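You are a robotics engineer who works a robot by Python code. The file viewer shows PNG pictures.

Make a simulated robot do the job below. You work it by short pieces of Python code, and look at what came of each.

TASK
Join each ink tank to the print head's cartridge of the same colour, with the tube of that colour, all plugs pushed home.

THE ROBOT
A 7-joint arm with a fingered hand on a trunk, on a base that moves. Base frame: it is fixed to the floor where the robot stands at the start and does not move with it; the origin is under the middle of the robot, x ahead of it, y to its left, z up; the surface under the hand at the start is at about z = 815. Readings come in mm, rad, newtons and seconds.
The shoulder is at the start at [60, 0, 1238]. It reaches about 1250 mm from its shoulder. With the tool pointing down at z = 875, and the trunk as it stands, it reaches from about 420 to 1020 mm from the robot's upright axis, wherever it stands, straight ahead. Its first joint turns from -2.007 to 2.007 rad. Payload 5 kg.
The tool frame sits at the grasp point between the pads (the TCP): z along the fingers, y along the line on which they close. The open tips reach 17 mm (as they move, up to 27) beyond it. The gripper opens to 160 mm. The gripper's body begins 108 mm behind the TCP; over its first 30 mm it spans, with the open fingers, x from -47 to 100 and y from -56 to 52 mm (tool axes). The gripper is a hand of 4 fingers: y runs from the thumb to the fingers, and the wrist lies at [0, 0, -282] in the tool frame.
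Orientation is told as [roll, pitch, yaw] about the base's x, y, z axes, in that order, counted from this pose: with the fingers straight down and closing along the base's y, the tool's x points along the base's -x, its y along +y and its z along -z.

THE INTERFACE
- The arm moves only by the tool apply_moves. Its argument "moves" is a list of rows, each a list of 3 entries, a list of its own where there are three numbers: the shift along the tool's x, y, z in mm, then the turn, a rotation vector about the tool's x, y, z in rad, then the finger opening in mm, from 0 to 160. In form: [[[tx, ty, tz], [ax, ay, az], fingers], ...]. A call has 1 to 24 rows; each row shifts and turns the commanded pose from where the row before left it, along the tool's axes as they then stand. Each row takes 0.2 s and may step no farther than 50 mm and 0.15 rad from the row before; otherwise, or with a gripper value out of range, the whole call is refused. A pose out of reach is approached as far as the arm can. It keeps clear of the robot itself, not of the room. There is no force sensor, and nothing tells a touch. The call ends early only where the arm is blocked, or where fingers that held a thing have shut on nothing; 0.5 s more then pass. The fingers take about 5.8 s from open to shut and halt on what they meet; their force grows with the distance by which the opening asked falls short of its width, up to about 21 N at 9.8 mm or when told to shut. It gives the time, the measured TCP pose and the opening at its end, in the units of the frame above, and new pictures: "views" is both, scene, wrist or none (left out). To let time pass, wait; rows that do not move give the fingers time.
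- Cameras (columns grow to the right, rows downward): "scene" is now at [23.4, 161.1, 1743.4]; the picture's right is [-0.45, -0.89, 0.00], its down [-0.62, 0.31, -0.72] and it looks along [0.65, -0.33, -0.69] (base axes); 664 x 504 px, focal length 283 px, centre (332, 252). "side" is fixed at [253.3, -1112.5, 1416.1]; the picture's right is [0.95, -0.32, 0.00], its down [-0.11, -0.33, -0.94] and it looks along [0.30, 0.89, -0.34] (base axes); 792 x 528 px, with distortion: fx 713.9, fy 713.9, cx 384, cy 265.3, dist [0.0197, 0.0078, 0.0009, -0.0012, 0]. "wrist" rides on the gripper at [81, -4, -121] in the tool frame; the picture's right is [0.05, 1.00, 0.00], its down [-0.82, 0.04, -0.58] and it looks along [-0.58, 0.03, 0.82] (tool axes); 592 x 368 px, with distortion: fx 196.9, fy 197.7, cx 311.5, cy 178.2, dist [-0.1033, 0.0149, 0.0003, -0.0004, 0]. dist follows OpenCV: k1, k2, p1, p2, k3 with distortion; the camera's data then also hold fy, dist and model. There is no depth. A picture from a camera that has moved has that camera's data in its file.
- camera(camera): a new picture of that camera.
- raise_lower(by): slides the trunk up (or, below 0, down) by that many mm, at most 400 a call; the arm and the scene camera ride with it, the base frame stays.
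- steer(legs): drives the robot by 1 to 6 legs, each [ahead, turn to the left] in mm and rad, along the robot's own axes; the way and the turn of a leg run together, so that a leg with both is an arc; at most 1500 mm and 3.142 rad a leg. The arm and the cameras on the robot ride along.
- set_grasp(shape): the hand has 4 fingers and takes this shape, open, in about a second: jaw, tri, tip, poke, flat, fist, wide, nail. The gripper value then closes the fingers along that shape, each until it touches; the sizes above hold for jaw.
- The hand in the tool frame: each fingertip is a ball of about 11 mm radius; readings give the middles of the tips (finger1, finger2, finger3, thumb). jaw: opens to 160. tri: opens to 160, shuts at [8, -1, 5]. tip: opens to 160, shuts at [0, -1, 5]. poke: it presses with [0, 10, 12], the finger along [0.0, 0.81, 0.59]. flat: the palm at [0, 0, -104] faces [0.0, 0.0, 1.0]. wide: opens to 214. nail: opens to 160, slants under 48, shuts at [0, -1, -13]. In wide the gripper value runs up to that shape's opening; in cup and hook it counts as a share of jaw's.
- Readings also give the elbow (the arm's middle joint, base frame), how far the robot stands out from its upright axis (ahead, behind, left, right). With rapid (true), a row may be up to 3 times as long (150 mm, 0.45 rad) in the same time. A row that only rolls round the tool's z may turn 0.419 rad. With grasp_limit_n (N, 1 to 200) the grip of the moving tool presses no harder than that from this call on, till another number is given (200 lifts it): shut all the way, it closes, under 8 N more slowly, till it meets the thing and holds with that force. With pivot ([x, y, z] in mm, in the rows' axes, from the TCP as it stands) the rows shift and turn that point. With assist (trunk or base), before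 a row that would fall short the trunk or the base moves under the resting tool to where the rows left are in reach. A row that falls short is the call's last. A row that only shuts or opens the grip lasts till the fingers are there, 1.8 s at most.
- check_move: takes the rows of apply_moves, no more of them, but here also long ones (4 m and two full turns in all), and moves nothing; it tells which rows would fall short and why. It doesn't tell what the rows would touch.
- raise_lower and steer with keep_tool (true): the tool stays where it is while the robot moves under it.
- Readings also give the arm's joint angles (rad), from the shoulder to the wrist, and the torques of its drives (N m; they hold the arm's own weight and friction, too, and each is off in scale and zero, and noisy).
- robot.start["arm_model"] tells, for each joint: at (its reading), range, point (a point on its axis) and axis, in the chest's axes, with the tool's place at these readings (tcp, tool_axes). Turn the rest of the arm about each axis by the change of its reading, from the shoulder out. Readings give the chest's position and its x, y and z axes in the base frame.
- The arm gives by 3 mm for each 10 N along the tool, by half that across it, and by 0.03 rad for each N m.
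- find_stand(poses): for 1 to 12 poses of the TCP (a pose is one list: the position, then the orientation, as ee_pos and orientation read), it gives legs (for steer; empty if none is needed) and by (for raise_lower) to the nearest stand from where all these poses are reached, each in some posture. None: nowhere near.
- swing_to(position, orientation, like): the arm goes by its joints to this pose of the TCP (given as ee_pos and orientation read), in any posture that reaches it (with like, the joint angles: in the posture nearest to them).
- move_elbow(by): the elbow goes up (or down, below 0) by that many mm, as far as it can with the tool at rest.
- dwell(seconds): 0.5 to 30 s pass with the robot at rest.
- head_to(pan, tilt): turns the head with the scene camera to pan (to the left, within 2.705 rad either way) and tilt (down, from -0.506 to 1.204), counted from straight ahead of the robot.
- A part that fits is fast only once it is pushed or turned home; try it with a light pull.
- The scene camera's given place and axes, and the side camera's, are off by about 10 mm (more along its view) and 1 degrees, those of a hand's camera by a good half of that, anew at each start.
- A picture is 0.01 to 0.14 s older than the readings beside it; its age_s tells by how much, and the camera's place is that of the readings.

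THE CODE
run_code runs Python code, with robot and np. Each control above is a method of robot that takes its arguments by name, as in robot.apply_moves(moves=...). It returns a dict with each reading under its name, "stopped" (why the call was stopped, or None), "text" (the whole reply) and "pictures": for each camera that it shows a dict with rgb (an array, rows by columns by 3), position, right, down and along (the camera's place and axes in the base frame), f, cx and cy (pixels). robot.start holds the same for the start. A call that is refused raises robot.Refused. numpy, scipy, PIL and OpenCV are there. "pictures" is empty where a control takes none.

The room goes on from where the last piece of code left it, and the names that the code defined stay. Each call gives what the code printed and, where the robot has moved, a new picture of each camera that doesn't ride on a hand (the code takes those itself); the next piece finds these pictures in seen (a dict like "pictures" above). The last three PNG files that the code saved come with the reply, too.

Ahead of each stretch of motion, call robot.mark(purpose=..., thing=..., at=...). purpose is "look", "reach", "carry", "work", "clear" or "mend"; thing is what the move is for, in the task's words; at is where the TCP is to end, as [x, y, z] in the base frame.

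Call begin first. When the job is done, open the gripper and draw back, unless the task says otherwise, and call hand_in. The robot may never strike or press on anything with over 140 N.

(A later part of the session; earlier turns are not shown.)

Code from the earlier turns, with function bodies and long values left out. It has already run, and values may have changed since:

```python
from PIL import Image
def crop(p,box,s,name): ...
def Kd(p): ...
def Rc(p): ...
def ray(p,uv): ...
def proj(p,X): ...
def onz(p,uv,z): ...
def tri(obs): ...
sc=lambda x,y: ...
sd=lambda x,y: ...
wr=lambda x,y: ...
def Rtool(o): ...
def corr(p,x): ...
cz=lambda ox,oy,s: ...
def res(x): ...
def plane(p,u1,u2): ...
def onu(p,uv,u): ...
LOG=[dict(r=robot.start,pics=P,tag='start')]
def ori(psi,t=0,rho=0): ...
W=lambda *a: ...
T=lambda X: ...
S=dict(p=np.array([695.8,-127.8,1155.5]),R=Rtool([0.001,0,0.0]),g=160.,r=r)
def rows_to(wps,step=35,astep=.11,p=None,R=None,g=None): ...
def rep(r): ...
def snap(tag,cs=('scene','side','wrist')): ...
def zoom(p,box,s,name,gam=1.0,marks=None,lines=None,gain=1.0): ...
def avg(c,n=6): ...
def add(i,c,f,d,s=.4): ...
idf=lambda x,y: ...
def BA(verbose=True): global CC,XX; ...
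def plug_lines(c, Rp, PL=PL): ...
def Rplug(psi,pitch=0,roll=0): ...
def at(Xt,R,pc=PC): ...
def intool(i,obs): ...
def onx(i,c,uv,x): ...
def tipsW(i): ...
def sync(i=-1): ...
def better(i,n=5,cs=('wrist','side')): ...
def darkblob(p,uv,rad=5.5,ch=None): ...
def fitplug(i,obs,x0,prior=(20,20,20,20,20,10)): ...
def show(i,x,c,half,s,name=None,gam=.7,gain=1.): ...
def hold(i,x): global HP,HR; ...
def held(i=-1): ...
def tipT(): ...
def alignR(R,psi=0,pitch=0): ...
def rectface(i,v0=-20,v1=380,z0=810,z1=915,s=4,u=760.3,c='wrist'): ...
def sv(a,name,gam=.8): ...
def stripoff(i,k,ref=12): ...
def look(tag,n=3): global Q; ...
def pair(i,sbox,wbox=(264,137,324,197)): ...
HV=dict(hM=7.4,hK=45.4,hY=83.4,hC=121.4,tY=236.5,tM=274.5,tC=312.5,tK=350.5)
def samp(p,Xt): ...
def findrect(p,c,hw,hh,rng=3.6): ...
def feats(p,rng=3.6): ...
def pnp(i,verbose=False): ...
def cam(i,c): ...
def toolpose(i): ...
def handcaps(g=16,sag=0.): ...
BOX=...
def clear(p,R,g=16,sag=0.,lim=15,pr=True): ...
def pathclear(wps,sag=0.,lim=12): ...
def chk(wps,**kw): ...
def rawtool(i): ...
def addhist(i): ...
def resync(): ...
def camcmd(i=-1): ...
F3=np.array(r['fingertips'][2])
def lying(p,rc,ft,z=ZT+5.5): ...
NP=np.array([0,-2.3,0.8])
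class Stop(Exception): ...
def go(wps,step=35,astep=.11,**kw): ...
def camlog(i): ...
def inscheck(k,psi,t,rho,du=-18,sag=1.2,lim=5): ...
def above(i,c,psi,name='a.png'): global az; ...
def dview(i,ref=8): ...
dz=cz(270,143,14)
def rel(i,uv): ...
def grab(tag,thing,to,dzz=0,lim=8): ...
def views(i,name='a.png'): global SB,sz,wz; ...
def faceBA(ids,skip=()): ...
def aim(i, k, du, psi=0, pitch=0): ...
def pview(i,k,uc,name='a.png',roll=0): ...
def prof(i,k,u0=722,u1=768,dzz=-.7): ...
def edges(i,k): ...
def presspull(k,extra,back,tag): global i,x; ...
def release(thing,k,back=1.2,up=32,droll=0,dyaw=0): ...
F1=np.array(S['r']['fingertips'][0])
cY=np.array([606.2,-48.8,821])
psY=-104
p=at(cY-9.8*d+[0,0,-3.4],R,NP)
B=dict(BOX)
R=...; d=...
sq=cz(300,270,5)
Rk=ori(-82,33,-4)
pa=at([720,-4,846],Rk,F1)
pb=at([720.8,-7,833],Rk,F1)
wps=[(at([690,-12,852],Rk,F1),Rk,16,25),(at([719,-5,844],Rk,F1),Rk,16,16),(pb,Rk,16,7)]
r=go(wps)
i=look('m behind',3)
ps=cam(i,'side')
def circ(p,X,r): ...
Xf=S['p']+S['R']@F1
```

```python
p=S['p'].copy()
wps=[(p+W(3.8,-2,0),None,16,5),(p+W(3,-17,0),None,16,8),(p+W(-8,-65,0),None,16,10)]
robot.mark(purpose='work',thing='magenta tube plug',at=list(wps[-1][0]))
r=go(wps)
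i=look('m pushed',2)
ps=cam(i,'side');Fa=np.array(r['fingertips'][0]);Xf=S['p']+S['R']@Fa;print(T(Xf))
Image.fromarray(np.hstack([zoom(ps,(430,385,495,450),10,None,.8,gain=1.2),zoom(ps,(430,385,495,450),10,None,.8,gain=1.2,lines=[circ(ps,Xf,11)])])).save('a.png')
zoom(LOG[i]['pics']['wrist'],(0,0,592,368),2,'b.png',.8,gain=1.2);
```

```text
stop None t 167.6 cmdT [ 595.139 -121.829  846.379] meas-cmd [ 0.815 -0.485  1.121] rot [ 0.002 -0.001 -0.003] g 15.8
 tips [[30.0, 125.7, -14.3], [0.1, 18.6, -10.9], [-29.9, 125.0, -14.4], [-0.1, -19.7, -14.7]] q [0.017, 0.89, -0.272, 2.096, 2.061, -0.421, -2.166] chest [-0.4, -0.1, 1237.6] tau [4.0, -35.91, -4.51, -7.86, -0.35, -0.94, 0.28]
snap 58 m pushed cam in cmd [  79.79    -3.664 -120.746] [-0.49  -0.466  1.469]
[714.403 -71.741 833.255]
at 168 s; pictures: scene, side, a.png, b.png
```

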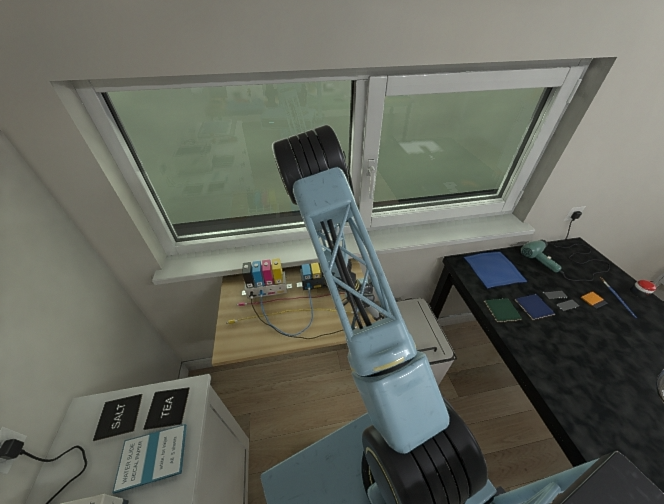

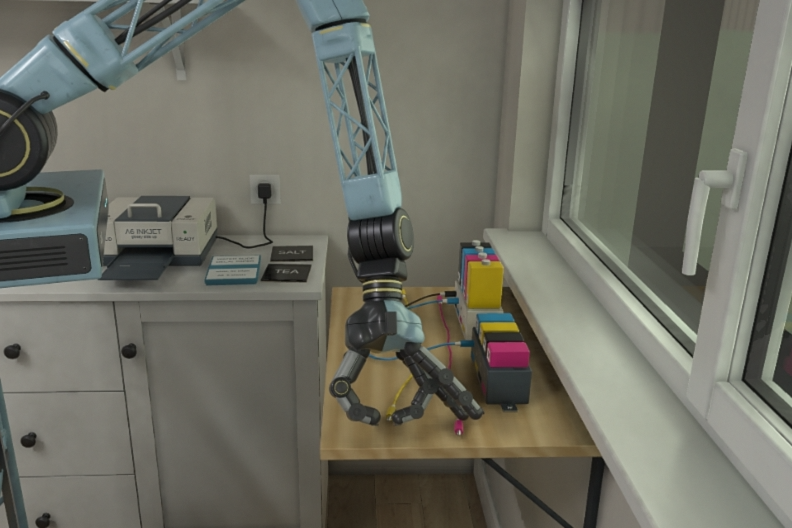

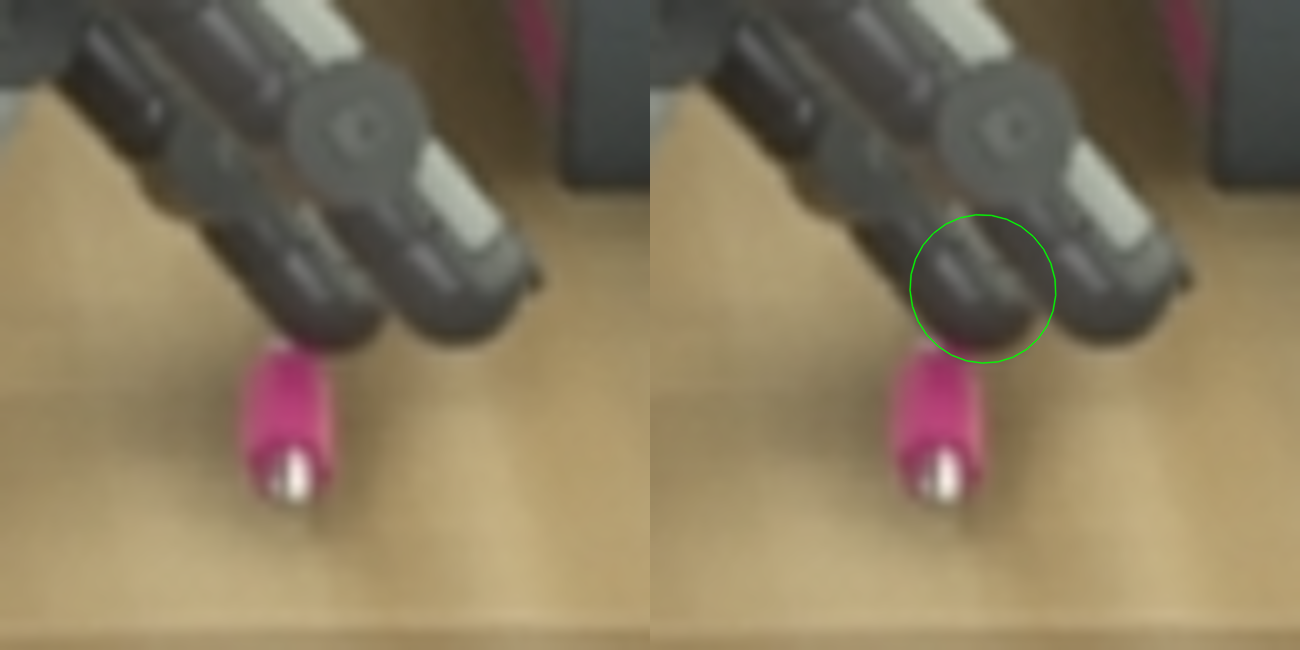

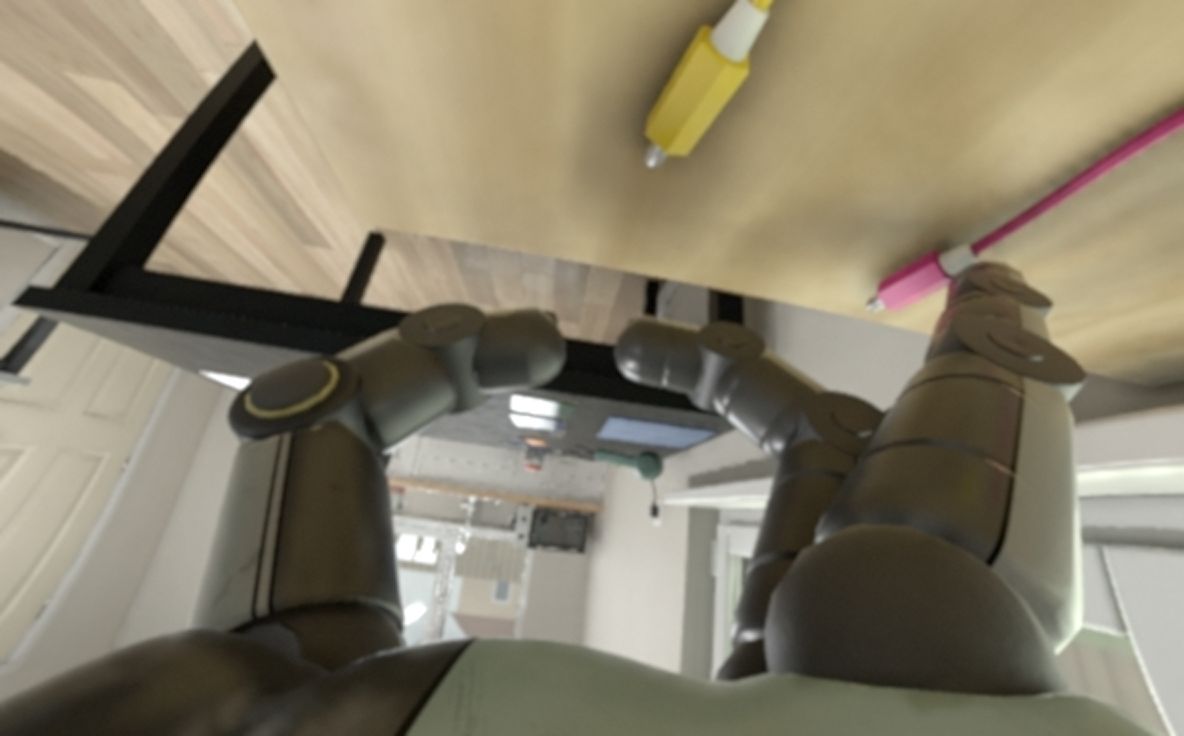

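```python
pw=camcmd(i);print(T(onz(pw,wr(945,263),821)),T(onz(pw,wr(868,307),821)))
print('yellow',T(onz(pw,wr(729,47),821)),T(onz(pw,wr(653,162),821)))
p=S['p'].copy()
wps=[(p+W(4,0,-4.5),None,16,4),(p+W(-57,-6,-5.2),None,16,10),(p+W(-54,-4,12),None,16,9)]
robot.mark(purpose='work',thing='magenta tube plug',at=list(wps[-1][0]))
r=go(wps)
i=look('m raked',2);addhist(i)
ps=cam(i,'side')
zoom(ps,(300,280,520,460),5,'a.png',.8,gain=1.2)
zoom(LOG[i]['pics']['wrist'],(0,0,592,368),2,'b.png',.8,gain=1.2);
```

```text
[705.466 -76.531 821.   ] [ 702.579 -110.388  821.   ]
yellow [608.516 -36.064 821.   ] [601.131 -68.169 821.   ]
stop None t 170.3 cmdT [ 541.139 -125.829  858.379] meas-cmd [-0.099 -2.043  0.221] rot [ 0.002 -0.001 -0.003] g 15.8
 tips [[29.6, 124.2, -13.2], [0.1, 18.6, -10.9], [-29.9, 125.0, -14.4], [-0.1, -19.7, -14.7]] q [-0.084, 0.866, -0.379, 2.234, 1.963, -0.318, -2.028] chest [0.7, 0.5, 1238.5] tau [4.08, -32.22, -4.81, -7.99, -0.24, -1.09, 0.24]
snap 59 m raked cam in cmd [  79.907   -3.55  -119.756] [-0.491 -0.468  1.469]
at 170 s; pictures: scene, side, a.png, b.png
```

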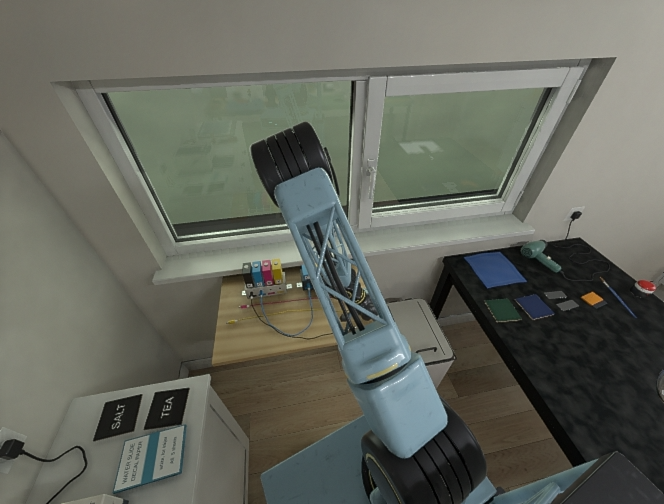

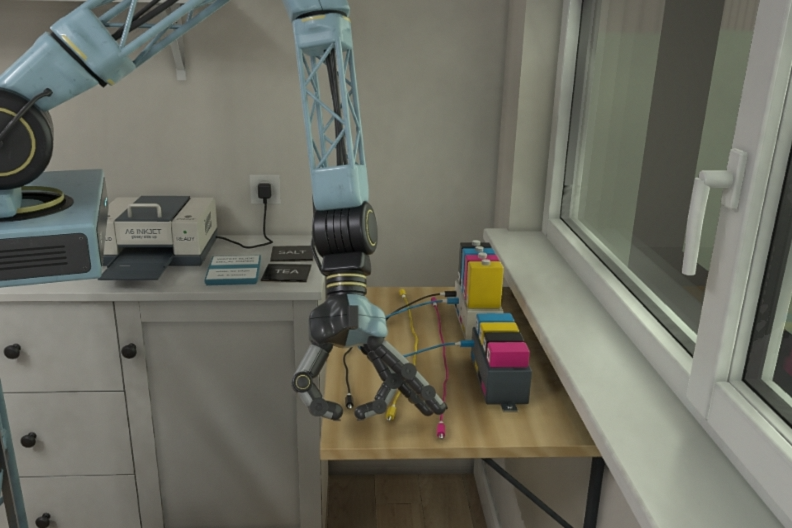

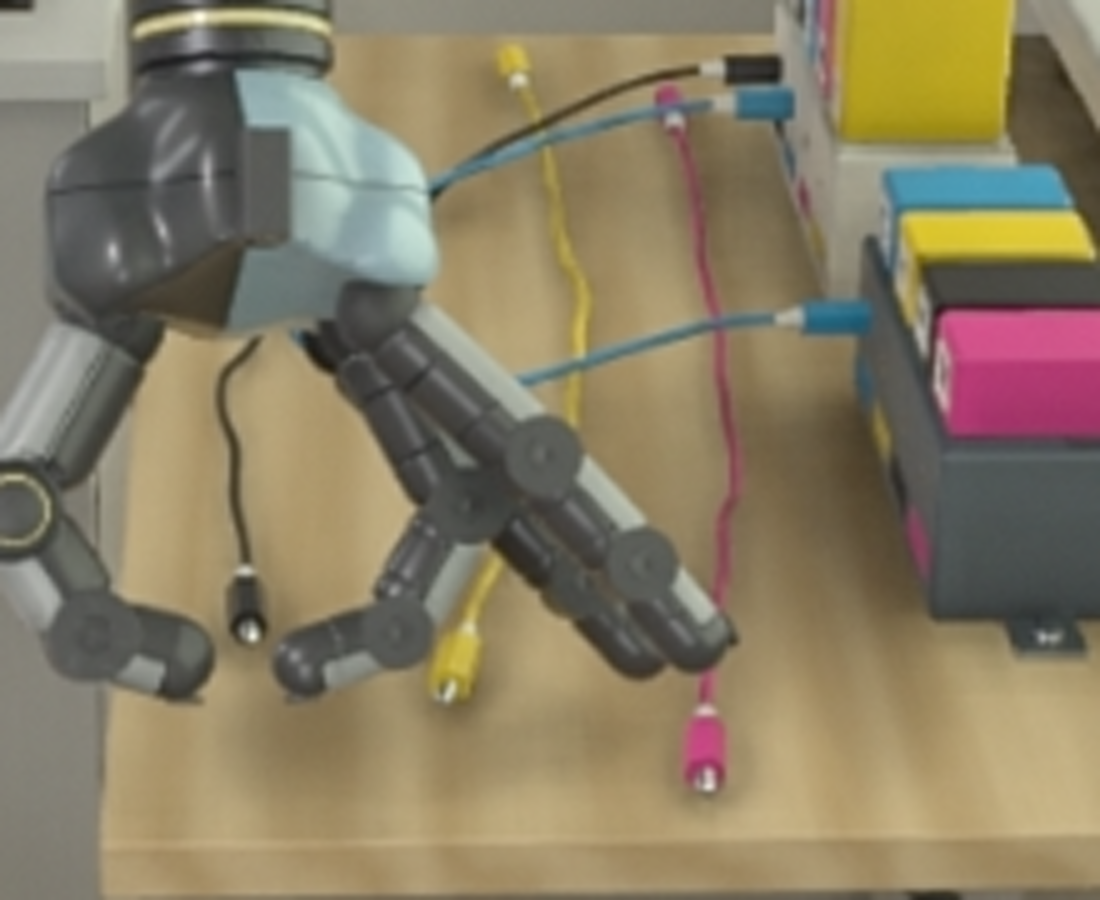

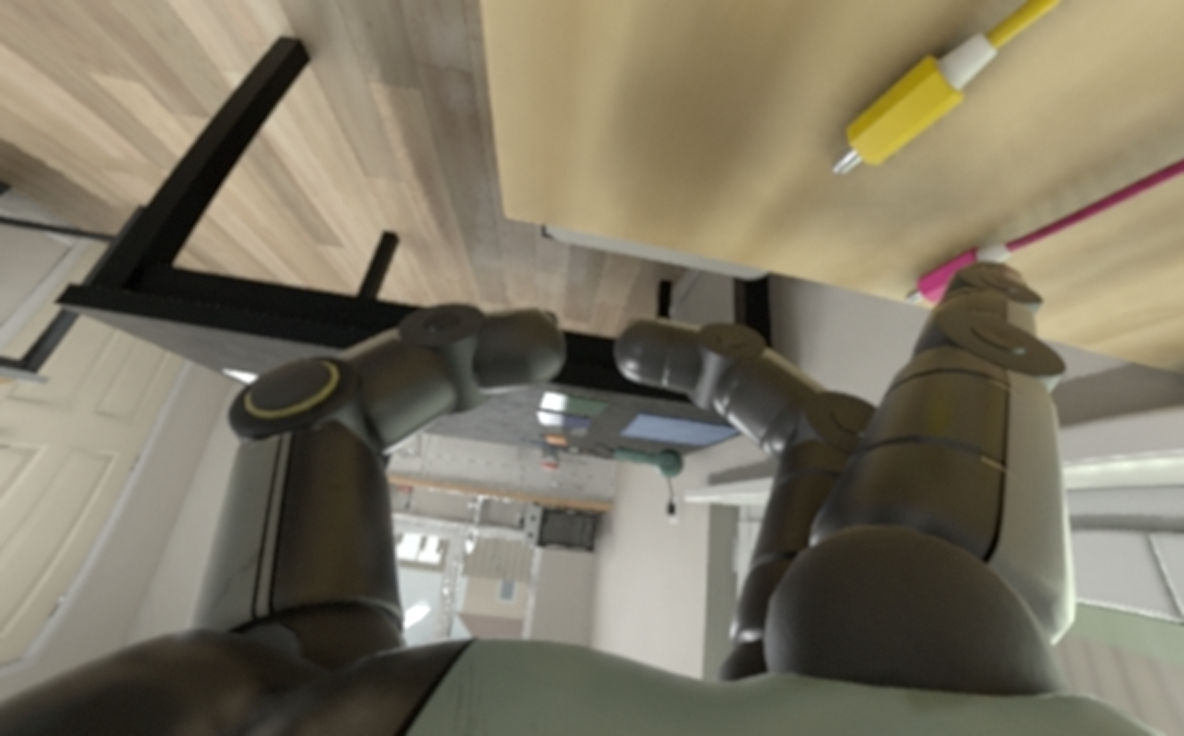

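```python
pw=camcmd(i);A=T(onz(pw,wr(978,259),821));B_=T(onz(pw,wr(907,299),821));print(A,B_,T(onz(pw,wr(1007,249),821)))
sq=cz(300,280,5);print(T(onz(ps,sq(707,711),824)),T(onz(ps,sq(706,774),821)))
B=dict(BOX)
for k in ('hY','hK','hC'): 
    BOX['p'+k]=([727,HV[k]-6,849],[760,HV[k]+6,862]);BOX['a'+k]=([690,HV[k]-3,845],[727,HV[k]+3,858]);BOX['b'+k]=([650,HV[k]-5,830],[690,HV[k]+12,851])
BOX.pop('mR');BOX.pop('kR')
cM=np.array([673,-97,821.])
for psi in (-100,-96):
  for t in (25,29,33):
    for rho in (5.5,8):
        d=np.array([np.cos(np.radians(psi)),np.sin(np.radians(psi)),0]);R=ori(psi,t,rho)
        print(psi,t,rho,end=' ');clear(at(cM-9.8*d+[0,0,-3.4],R,NP),R,16,0,7)
BOX.clear();BOX.update(B)
for k in ('hY','hK','hM'):
  for t in (22,26,30,34):
    print(k,t,[(rho,list(inscheck(k,0,t,rho).items())[:1]) for rho in (15,25,30,35,40,45)])
```

```text
[677.299 -85.414 821.   ] [ 675.422 -118.447  821.   ] [681.488 -76.971 821.   ]
[680.529 -79.571 824.   ] [ 677.001 -108.289  821.   ]
-100 25 5.5 {'table:th0': 1.4, 'table:th1': 2.0, 'table:f10': 4.9, 'table:f20': 5.1}
-100 25 8 {'table:th1': 0.0, 'table:th0': 0.0, 'table:f20': 6.0}
-100 29 5.5 {'table:th0': 0.9, 'table:th1': 1.4, 'table:f10': 2.5, 'table:f20': 4.7, 'head:f12': 6.4}
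-100 29 8 {'table:th1': -0.6, 'table:th0': -0.6, 'table:f20': 5.6}
-100 33 5.5 {'table:f10': 0.2, 'table:th0': 0.4, 'table:th1': 0.7, 'ahK:cam': 1.9, 'head:f12': 2.2, 'table:f20': 4.3}
-100 33 8 {'table:th1': -1.2, 'table:th0': -1.2, 'ahK:cam': 1.7, 'head:f12': 3.3, 'table:f20': 5.1, 'table:f10': 5.7, 'bhK:cam': 6.9}
-96 25 5.5 {'table:th0': 1.4, 'table:th1': 2.0, 'table:f10': 4.9, 'table:f20': 5.1}
-96 25 8 {'table:th1': 0.0, 'table:th0': 0.0, 'table:f20': 6.0}
-96 29 5.5 {'table:th0': 0.9, 'table:th1': 1.4, 'table:f10': 2.5, 'head:f12': 4.2, 'table:f20': 4.7}
-96 29 8 {'table:th1': -0.6, 'table:th0': -0.6, 'head:f12': 5.4, 'table:f20': 5.6}
-96 33 5.5 {'table:f10': 0.2, 'table:th0': 0.4, 'table:th1': 0.7, 'head:f12': 0.7, 'ahK:cam': 3.9, 'table:f20': 4.3, 'head:f11': 6.8}
-96 33 8 {'table:th1': -1.2, 'table:th0': -1.2, 'head:f12': 1.8, 'ahK:cam': 4.7, 'table:f20': 5.1, 'table:f10': 5.7, 'head:f11': 6.6, 'bhK:cam': 6.9}
hY 22 [(15, []), (25, []), (30, []), (35, []), (40, []), (45, [])]
hY 26 [(15, []), (25, []), (30, []), (35, []), (40, []), (45, [])]
hY 30 [(15, []), (25, []), (30, []), (35, []), (40, []), (45, [])]
hY 34 [(15, []), (25, []), (30, []), (35, []), (40, []), (45, [])]
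hK 22 [(15, [('cart:f30', -14.3)]), (25, [('cart:f30', -10.6)]), (30, [('cart:f30', -3.0)]), (35, [('cart:f30', 4.1)]), (40, []), (45, [])]
hK 26 [(15, [('cart:f30', -12.9)]), (25, [('cart:f30', -8.8)]), (30, [('cart:f30', -1.3)]), (35, []), (40, []), (45, [])]
hK 30 [(15, [('cart:f30', -12.6)]), (25, [('cart:f30', -7.0)]), (30, [('cart:f30', 0.4)]), (35, []), (40, []), (45, [])]
hK 34 [(15, [('cart:f30', -11.8)]), (25, [('cart:f30', -5.3)]), (30, [('cart:f30', 2.0)]), (35, []), (40, []), (45, [])]
hM 22 [(15, [('cart:f30', -18.3)]), (25, [('cart:f30', -10.6)]), (30, [('cart:f30', -3.0)]), (35, [('cart:f30', 4.1)]), (40, []), (45, [])]
hM 26 [(15, [('cart:f30', -17.6)]), (25, [('cart:f30', -8.8)]), (30, [('cart:f30', -1.3)]), (35, []), (40, []), (45, [])]
hM 30 [(15, [('cart:f30', -16.8)]), (25, [('cart:f30', -7.0)]), (30, [('cart:f30', 0.4)]), (35, []), (40, []), (45, [])]
hM 34 [(15, [('cart:f30', -15.9)]), (25, [('cart:f30', -5.3)]), (30, [('cart:f30', 2.0)]), (35, []), (40, []), (45, [])]
at 170 s; pictures: none, as the robot has not moved
```

```python
BOX['mR']=([669,-119,815.5],[685,-76,826.5])
c=np.array([605.9,-47.8,821]);psi=-103;d=np.array([np.cos(np.radians(psi)),np.sin(np.radians(psi)),0])
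R=ori(psi,28,5.5)
pg=at(c-9.8*d+[0,0,-3.4],R,NP);clear(pg,R,16,0)
pa=at(c-14*d+[0,0,30],R,NP)
wps=[(pa,R,16,22)];pathclear(wps,0,12)
robot.mark(purpose='reach',thing='yellow tube plug',at=list(pg))
go(wps);i=look('above yR',2);addhist(i);resync();above(i,c,psi)
```

```text
{'table:th0': 1.0, 'table:th1': 1.5, 'table:f10': 3.1, 'kR:th1': 3.3, 'kR:th0': 4.5, 'table:f20': 4.8, 'table:f21': 12.3}
[611. -34. 852.] {'mR:f10': 10.6}
stop None t 172.0 cmdT [611.299 -34.293 851.924] meas-cmd [-0.603  0.756  0.376] rot [0.    0.    0.002] g 15.8
 tips [[29.6, 124.2, -13.2], [0.1, 18.6, -10.9], [-29.9, 125.0, -14.4], [-0.1, -19.7, -14.7]] q [-0.003, 0.862, -0.162, 2.025, 2.342, -0.517, -1.97] chest [0.6, 0.4, 1237.3] tau [3.4, -37.5, -3.14, -9.96, -0.43, -0.85, 0.05]
snap 60 above yR cam in cmd [  81.133   -3.967 -120.006] [-0.494 -0.466  1.466]
resync [ 0.035 -0.156 -0.036] [ 0. -0.  0.] rms 0.82
at 172 s; pictures: scene, side, a.png
```

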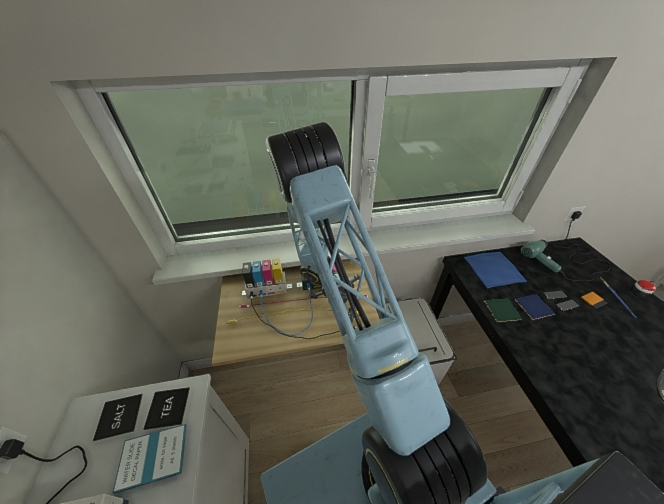

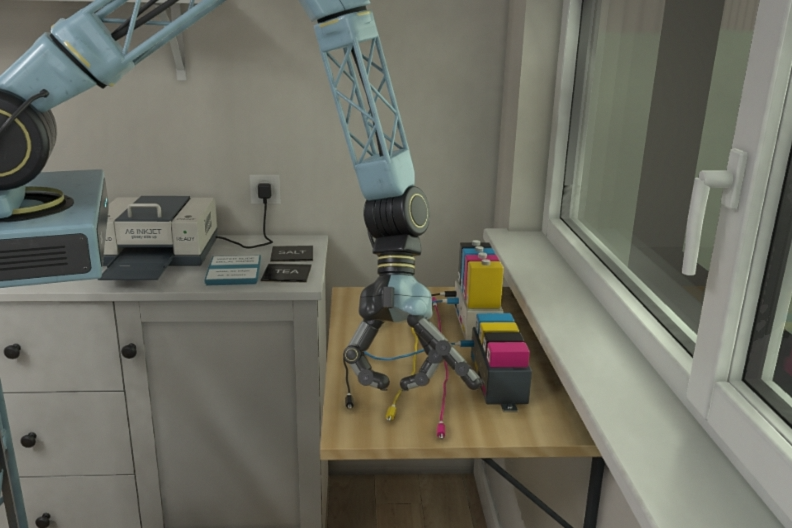

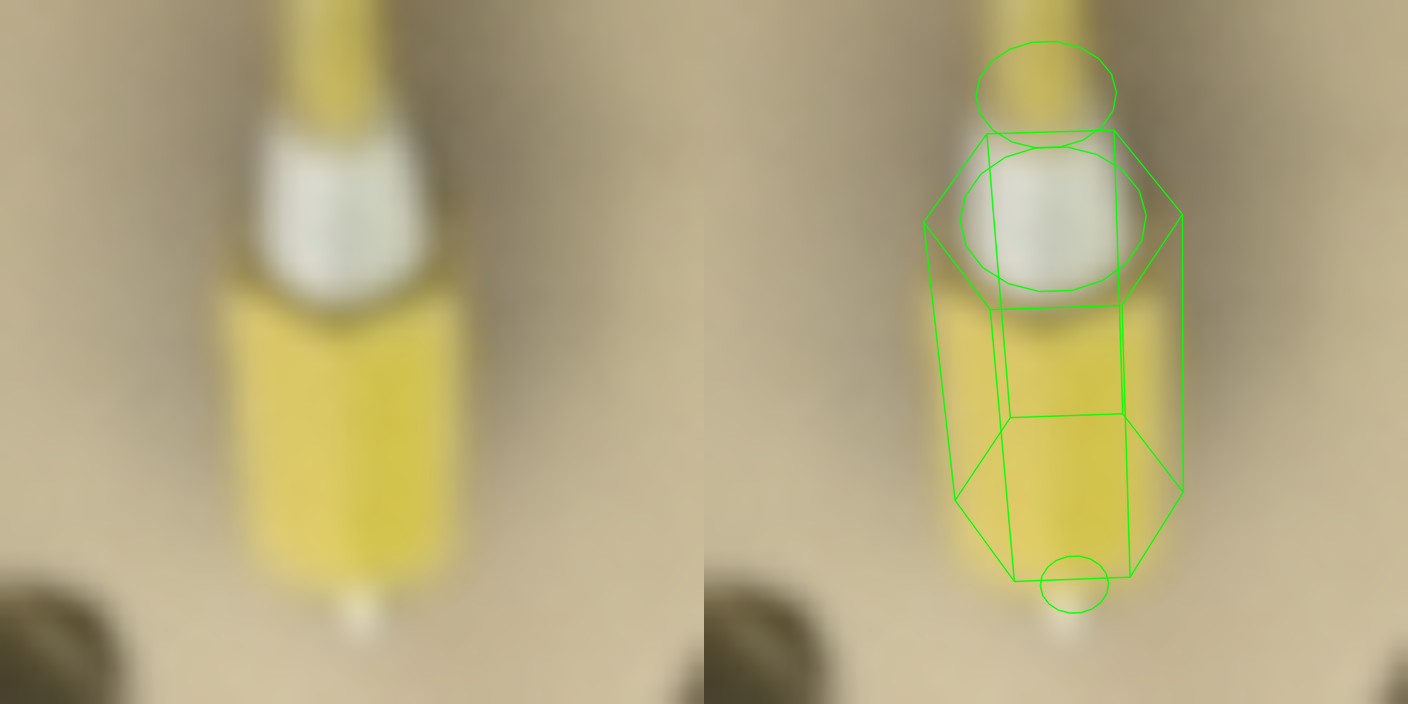

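```python
pA=camcmd(i);uvA=az(342,233);c,psi,d=lying(pA,uvA,az(355,587))
R=ori(psi,28,5.5)
wps=[(at(c-10*d+[0,0,10],R,NP),R,16,12),(at(c-9.8*d+[0,0,-2.6],R,NP),R,16,5)];pathclear(wps,0,6)
go(wps);i=look('down yR',2);dview(i,39)
zoom(cam(i,'side'),(330,375,510,440),6,'b.png',.8,gain=1.2);
```

```text
lying [605.117 -48.595 821.   ] -103.86459001700248 23.671446447002026
[610. -39. 832.] {}
[610. -39. 819.] {'table:th0': 1.8, 'table:th1': 2.3, 'kR:th1': 3.4, 'table:f10': 3.9, 'kR:th0': 4.3, 'table:f20': 5.6}
stop None t 173.3 cmdT [609.713 -39.249 819.324] meas-cmd [-0.196  0.063 -0.524] rot [ 0.    -0.     0.004] g 15.8
 tips [[29.6, 124.2, -13.2], [0.1, 18.6, -10.9], [-29.9, 125.0, -14.4], [-0.1, -19.7, -14.7]] q [-0.002, 0.925, -0.171, 2.005, 2.318, -0.48, -1.922] chest [0.8, 0.3, 1237.3] tau [3.83, -38.11, -3.87, -9.16, -0.39, -0.79, 0.36]
snap 61 down yR cam in cmd [  80.665   -3.198 -121.266] [-0.493 -0.464  1.464]
at 173 s; pictures: scene, side, a.png, b.png
```

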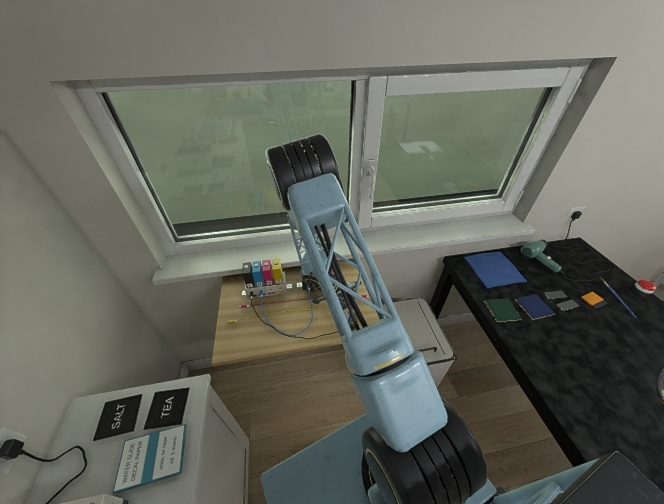

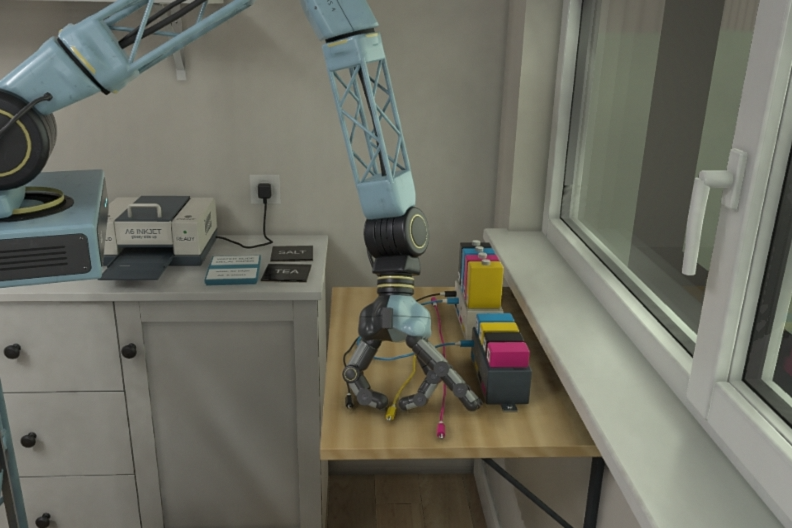

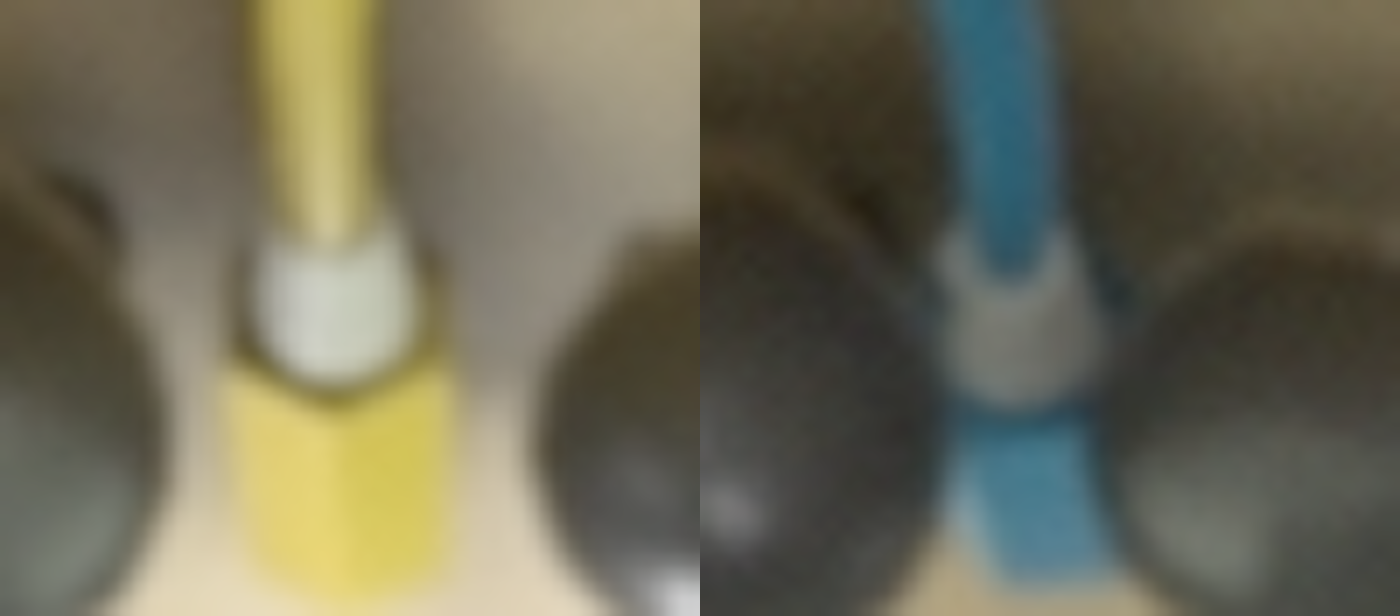

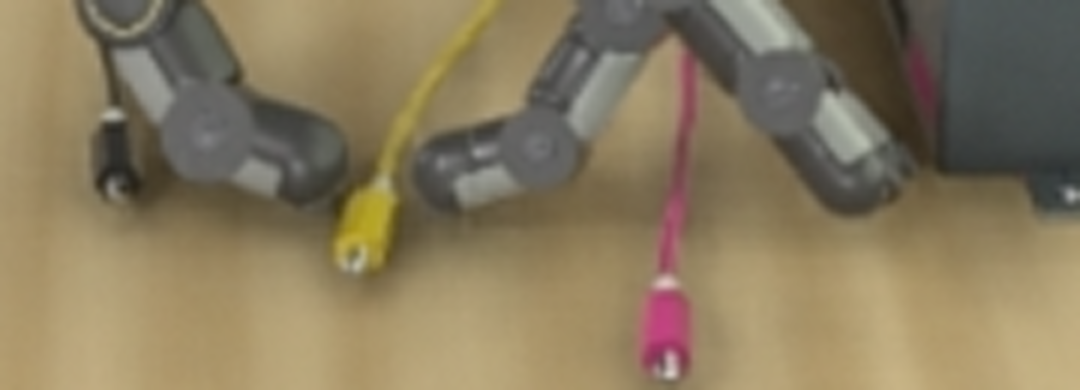

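```python
rel(i,dz(337,305))
print([(j,l['tag']) for j,l in enumerate(LOG)])
```

```text
rear rel NP: along 1.4 side 0.0 z -0.2 | on plane along -3.4 [607.148 -40.438 818.187]
[(0, 'start'), (1, 'nail'), (2, 'way1'), (3, 'aboveKL'), (4, 'downKL'), (5, 'shutKL'), (6, 'liftKL'), (7, 'nailKL'), (8, 'downKL2'), (9, 'shutKL2'), (10, 'liftKL2'), (11, 'firmKL2'), (12, 'preKT'), (13, 'atKT'), (14, 'push1'), (15, 'push2'), (16, 'push3'), (17, 'push4'), (18, 'push5'), (19, 'pull'), (20, 'prerake'), (21, 'rake1'), (22, 'rake2'), (23, 'aboveCR'), (24, 'downCR'), (25, 'shutCR'), (26, 'liftCR'), (27, 'upCR'), (28, 'upCR2'), (29, 'layC'), (30, 'layC2'), (31, 'layC3'), (32, 'aboveCL'), (33, 'downCL'), (34, 'shutCL'), (35, 'liftCL'), (36, 'preCT'), (37, 'aboveCL2'), (38, 'downCL2'), (39, 'shutCL2'), (40, 'liftCL2'), (41, 'preCT'), (42, 'pushCT1'), (43, 'pushCT2'), (44, 'pushCT3'), (45, 'pullCT'), (46, 'aboveCR2'), (47, 'downCR2'), (48, 'shutCR2'), (49, 'liftCR2'), (50, 'preCH'), (51, 'pushCH1'), (52, 'pushCH2'), (53, 'pullCH'), (54, 'prerakeY'), (55, 'rakedY'), (56, 'yR after rake'), (57, 'm behind'), (58, 'm pushed'), (59, 'm raked'), (60, 'above yR'), (61, 'down yR')]
at 173 s; pictures: none, as the robot has not moved
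```

```python
def sidechk(i,c,psi,name,n=None):
    ps=cam(i,'side');l=LOG[i];ft=np.array(l['r']['fingertips'])
    m=np.round(proj(ps,W(c))).astype(int);box=(m[0]-28,m[1]-24,m[0]+28,m[1]+16)
    L=[circ(ps,l['p']+l['R']@ft[1],10.5),circ(ps,l['p']+l['R']@ft[3],12.3)]+[proj(ps,q) for q in plug_lines(W(c),Rplug(psi))]
    Image.fromarray(np.hstack([zoom(ps,box,13,None,.8,gain=1.3),zoom(ps,box,13,None,.8,gain=1.3,lines=L)])).save(name)
Q=better(i,5)
sidechk(i,c,psi,'a.png')
dview(i,47);import shutil;shutil.copy('a.png','b.png');sidechk(i,c,psi,'a.png')
```

```text
at 173 s; pictures: b.png, a.png
```

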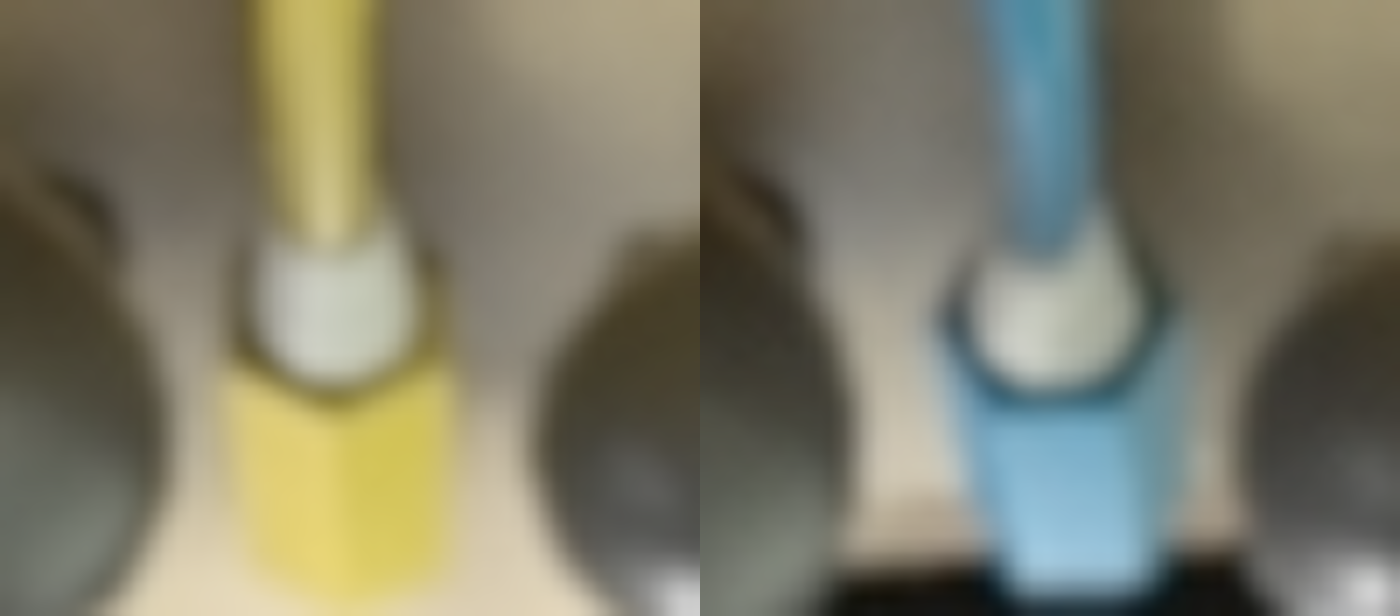

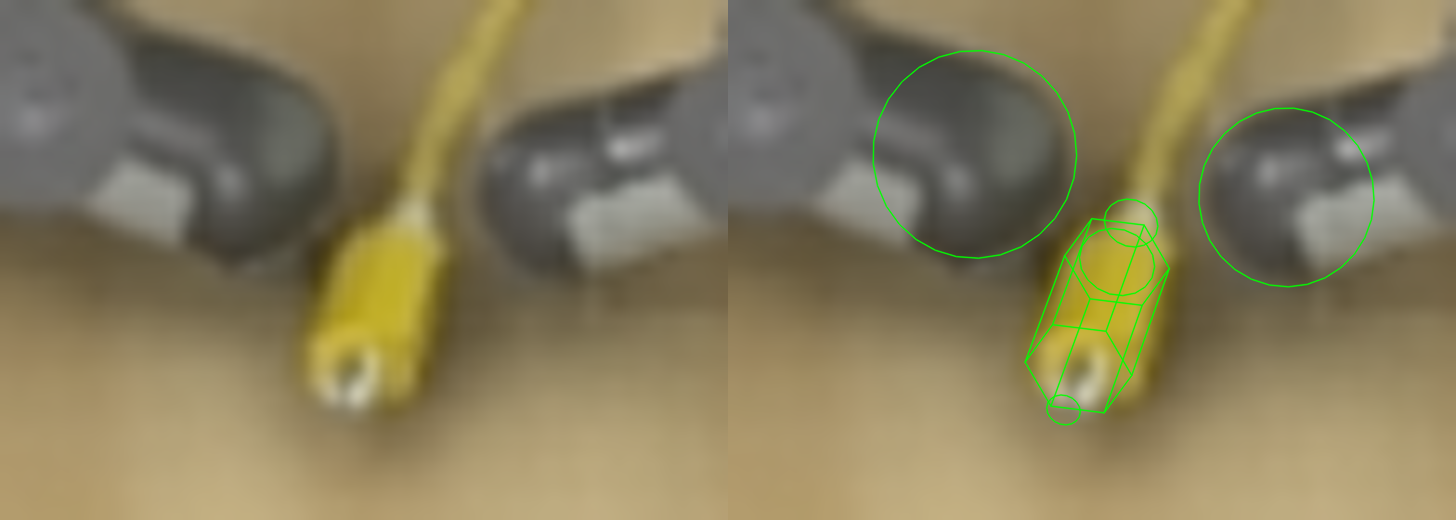

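```python
grab('YR','yellow tube plug',[714,HV['hY'],853],-.8)
zoom(cam(-1,'side'),(330,365,510,440),6,'b.png',.8,gain=1.2);
```

```text
stop None t 175.2 cmdT [609.713 -39.249 818.524] meas-cmd [1.109 0.232 1.076] rot [ 0.001 -0.012  0.005] g 5.0
 tips [[30.0, 115.3, -6.6], [0.0, 11.5, -12.0], [-30.4, 106.7, -1.9], [-0.2, -15.3, -14.0]] q [-0.01, 0.925, -0.18, 2.009, 2.311, -0.468, -1.908] chest [0.6, 0.3, 1237.3] tau [3.29, -35.92, -2.76, -7.11, -0.42, -0.88, -0.06]
snap 62 shutYR cam in cmd [  79.886   -3.292 -122.228] [-0.494 -0.457  1.472]
stop None t 176.3 cmdT [609.713 -39.249 836.524] meas-cmd [ 0.161  0.271 -1.324] rot [ 0.003 -0.002  0.005] g 4.9
 tips [[29.9, 108.2, -0.9], [0.0, 11.5, -12.0], [-30.2, 98.0, 3.8], [-0.2, -15.3, -14.0]] q [-0.003, 0.894, -0.173, 2.016, 2.335, -0.492, -1.948] chest [0.5, -0.1, 1237.9] tau [3.68, -37.73, -2.33, -9.7, -0.25, -0.82, 0.21]
snap 63 liftYR cam in cmd [  81.117   -5.791 -120.765] [-0.492 -0.463  1.464]
at 176 s; pictures: scene, side, a.png, b.png
```

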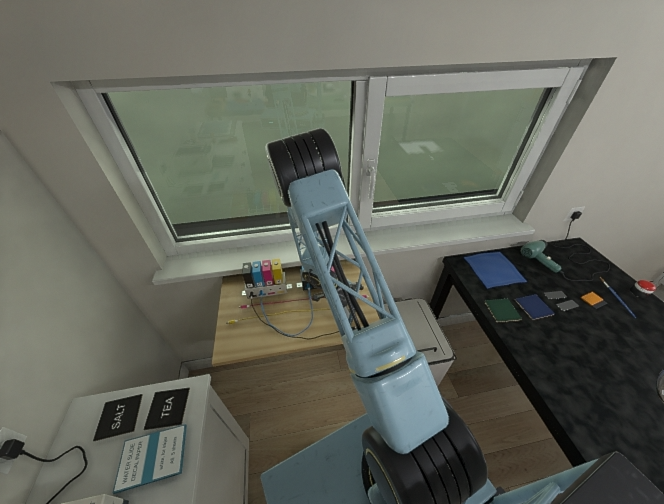

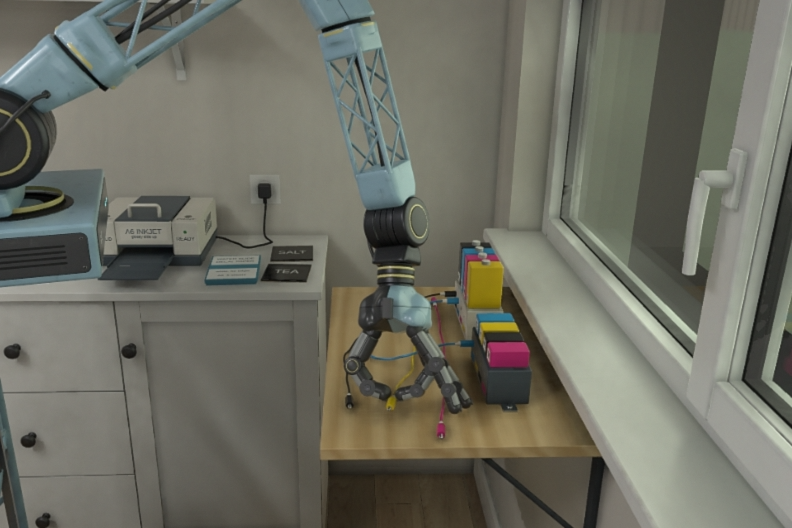

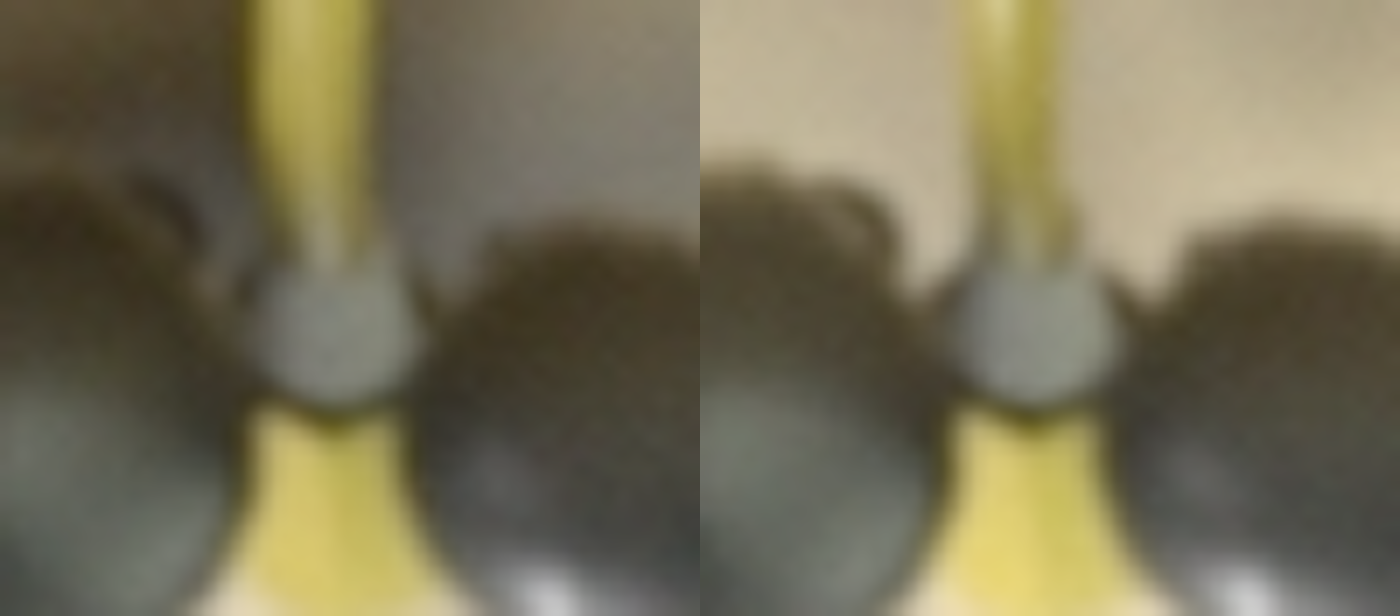

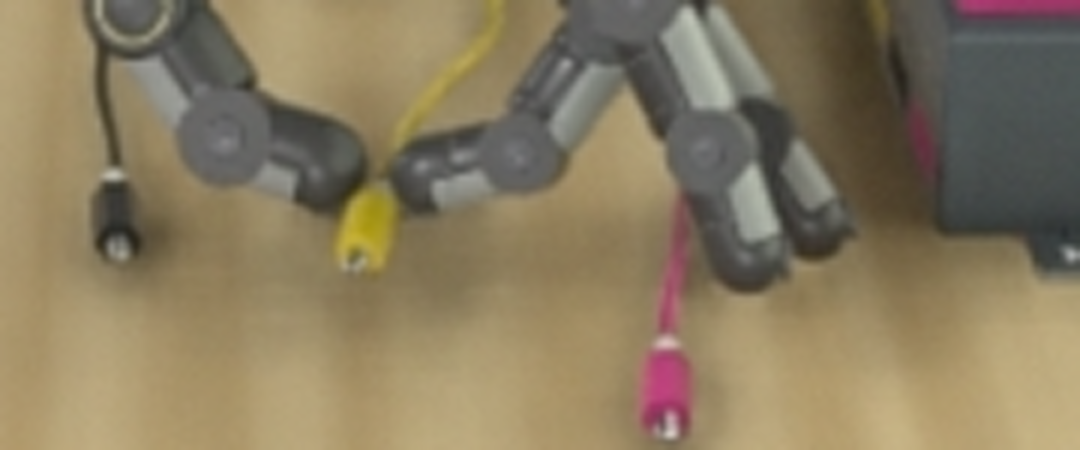

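```python
wps=[(at([605,-60,858],ori(-102,28,7),NP),ori(-102,28,7),0,14),(at([610,-130,866],ori(-97,28,8),NP),ori(-97,28,8),0,18),(at([622,-240,868],ori(-90,28,8),NP),ori(-90,28,8),0,18)]
back=[(at([635,-160,940],ori(-70,28,10),NP),ori(-70,28,10),0),(at([655,-30,935],ori(-38,28,13),NP),ori(-38,28,13),0),(at([685,65,885],ori(-10,28,16),NP),ori(-10,28,16),0),(at([714,HV['hY']+1,853],ori(-2,28,16),NP),ori(-2,28,16),0,15)]
pathclear(wps+back,1.2,14);chk(wps+back)
robot.mark(purpose='carry',thing='yellow tube plug',at=list(wps[-1][0]))
go(wps,grasp_limit_n=11)
i=look('pulledY',2);dview(i,63)
zoom(cam(i,'side'),(300,270,520,500),4,'b.png',.8,gain=1.2);
sc=robot.camera(camera='scene')['pictures']['scene'];zoom(sc,(205,255,345,370),7,'c.png',.8,gain=1.4);
```

```text
[607. -60. 859.] {'table:f10': 5.1}
[ 612. -130.  867.] {}
[ 624. -240.  869.] {}
[ 637. -159.  941.] {}
[656. -28. 936.] {}
[685.  67. 886.] {}
[714.  86. 854.] {'hCp:f20': 13.7}
every row is in reach
fingertips at the last pose, as now bent (base frame): [[717.0, -5.0, 872.0], [707.0, -106.0, 869.0], [764.0, -38.0, 892.0], [697.0, -132.0, 863.0]]
stop None t 179.5 cmdT [ 624.179 -239.624  869.02 ] meas-cmd [-0.452 -0.094 -0.52 ] rot [ 0.003 -0.    -0.003] g 3.9
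 tips [[29.9, 108.2, -0.9], [-0.2, 11.9, -10.8], [-30.2, 98.0, 3.8], [-0.2, -15.3, -14.0]] q [0.108, 0.881, -0.48, 2.084, 1.981, -0.113, -2.068] chest [0.3, 1.2, 1237.5] tau [2.93, -34.97, -7.4, -9.8, -0.09, -0.63, 0.53]
snap 64 pulledY cam in cmd [  79.25    -3.402 -121.229] [-0.488 -0.466  1.47 ]
at 180 s; pictures: scene, side, a.png, b.png, c.png
```

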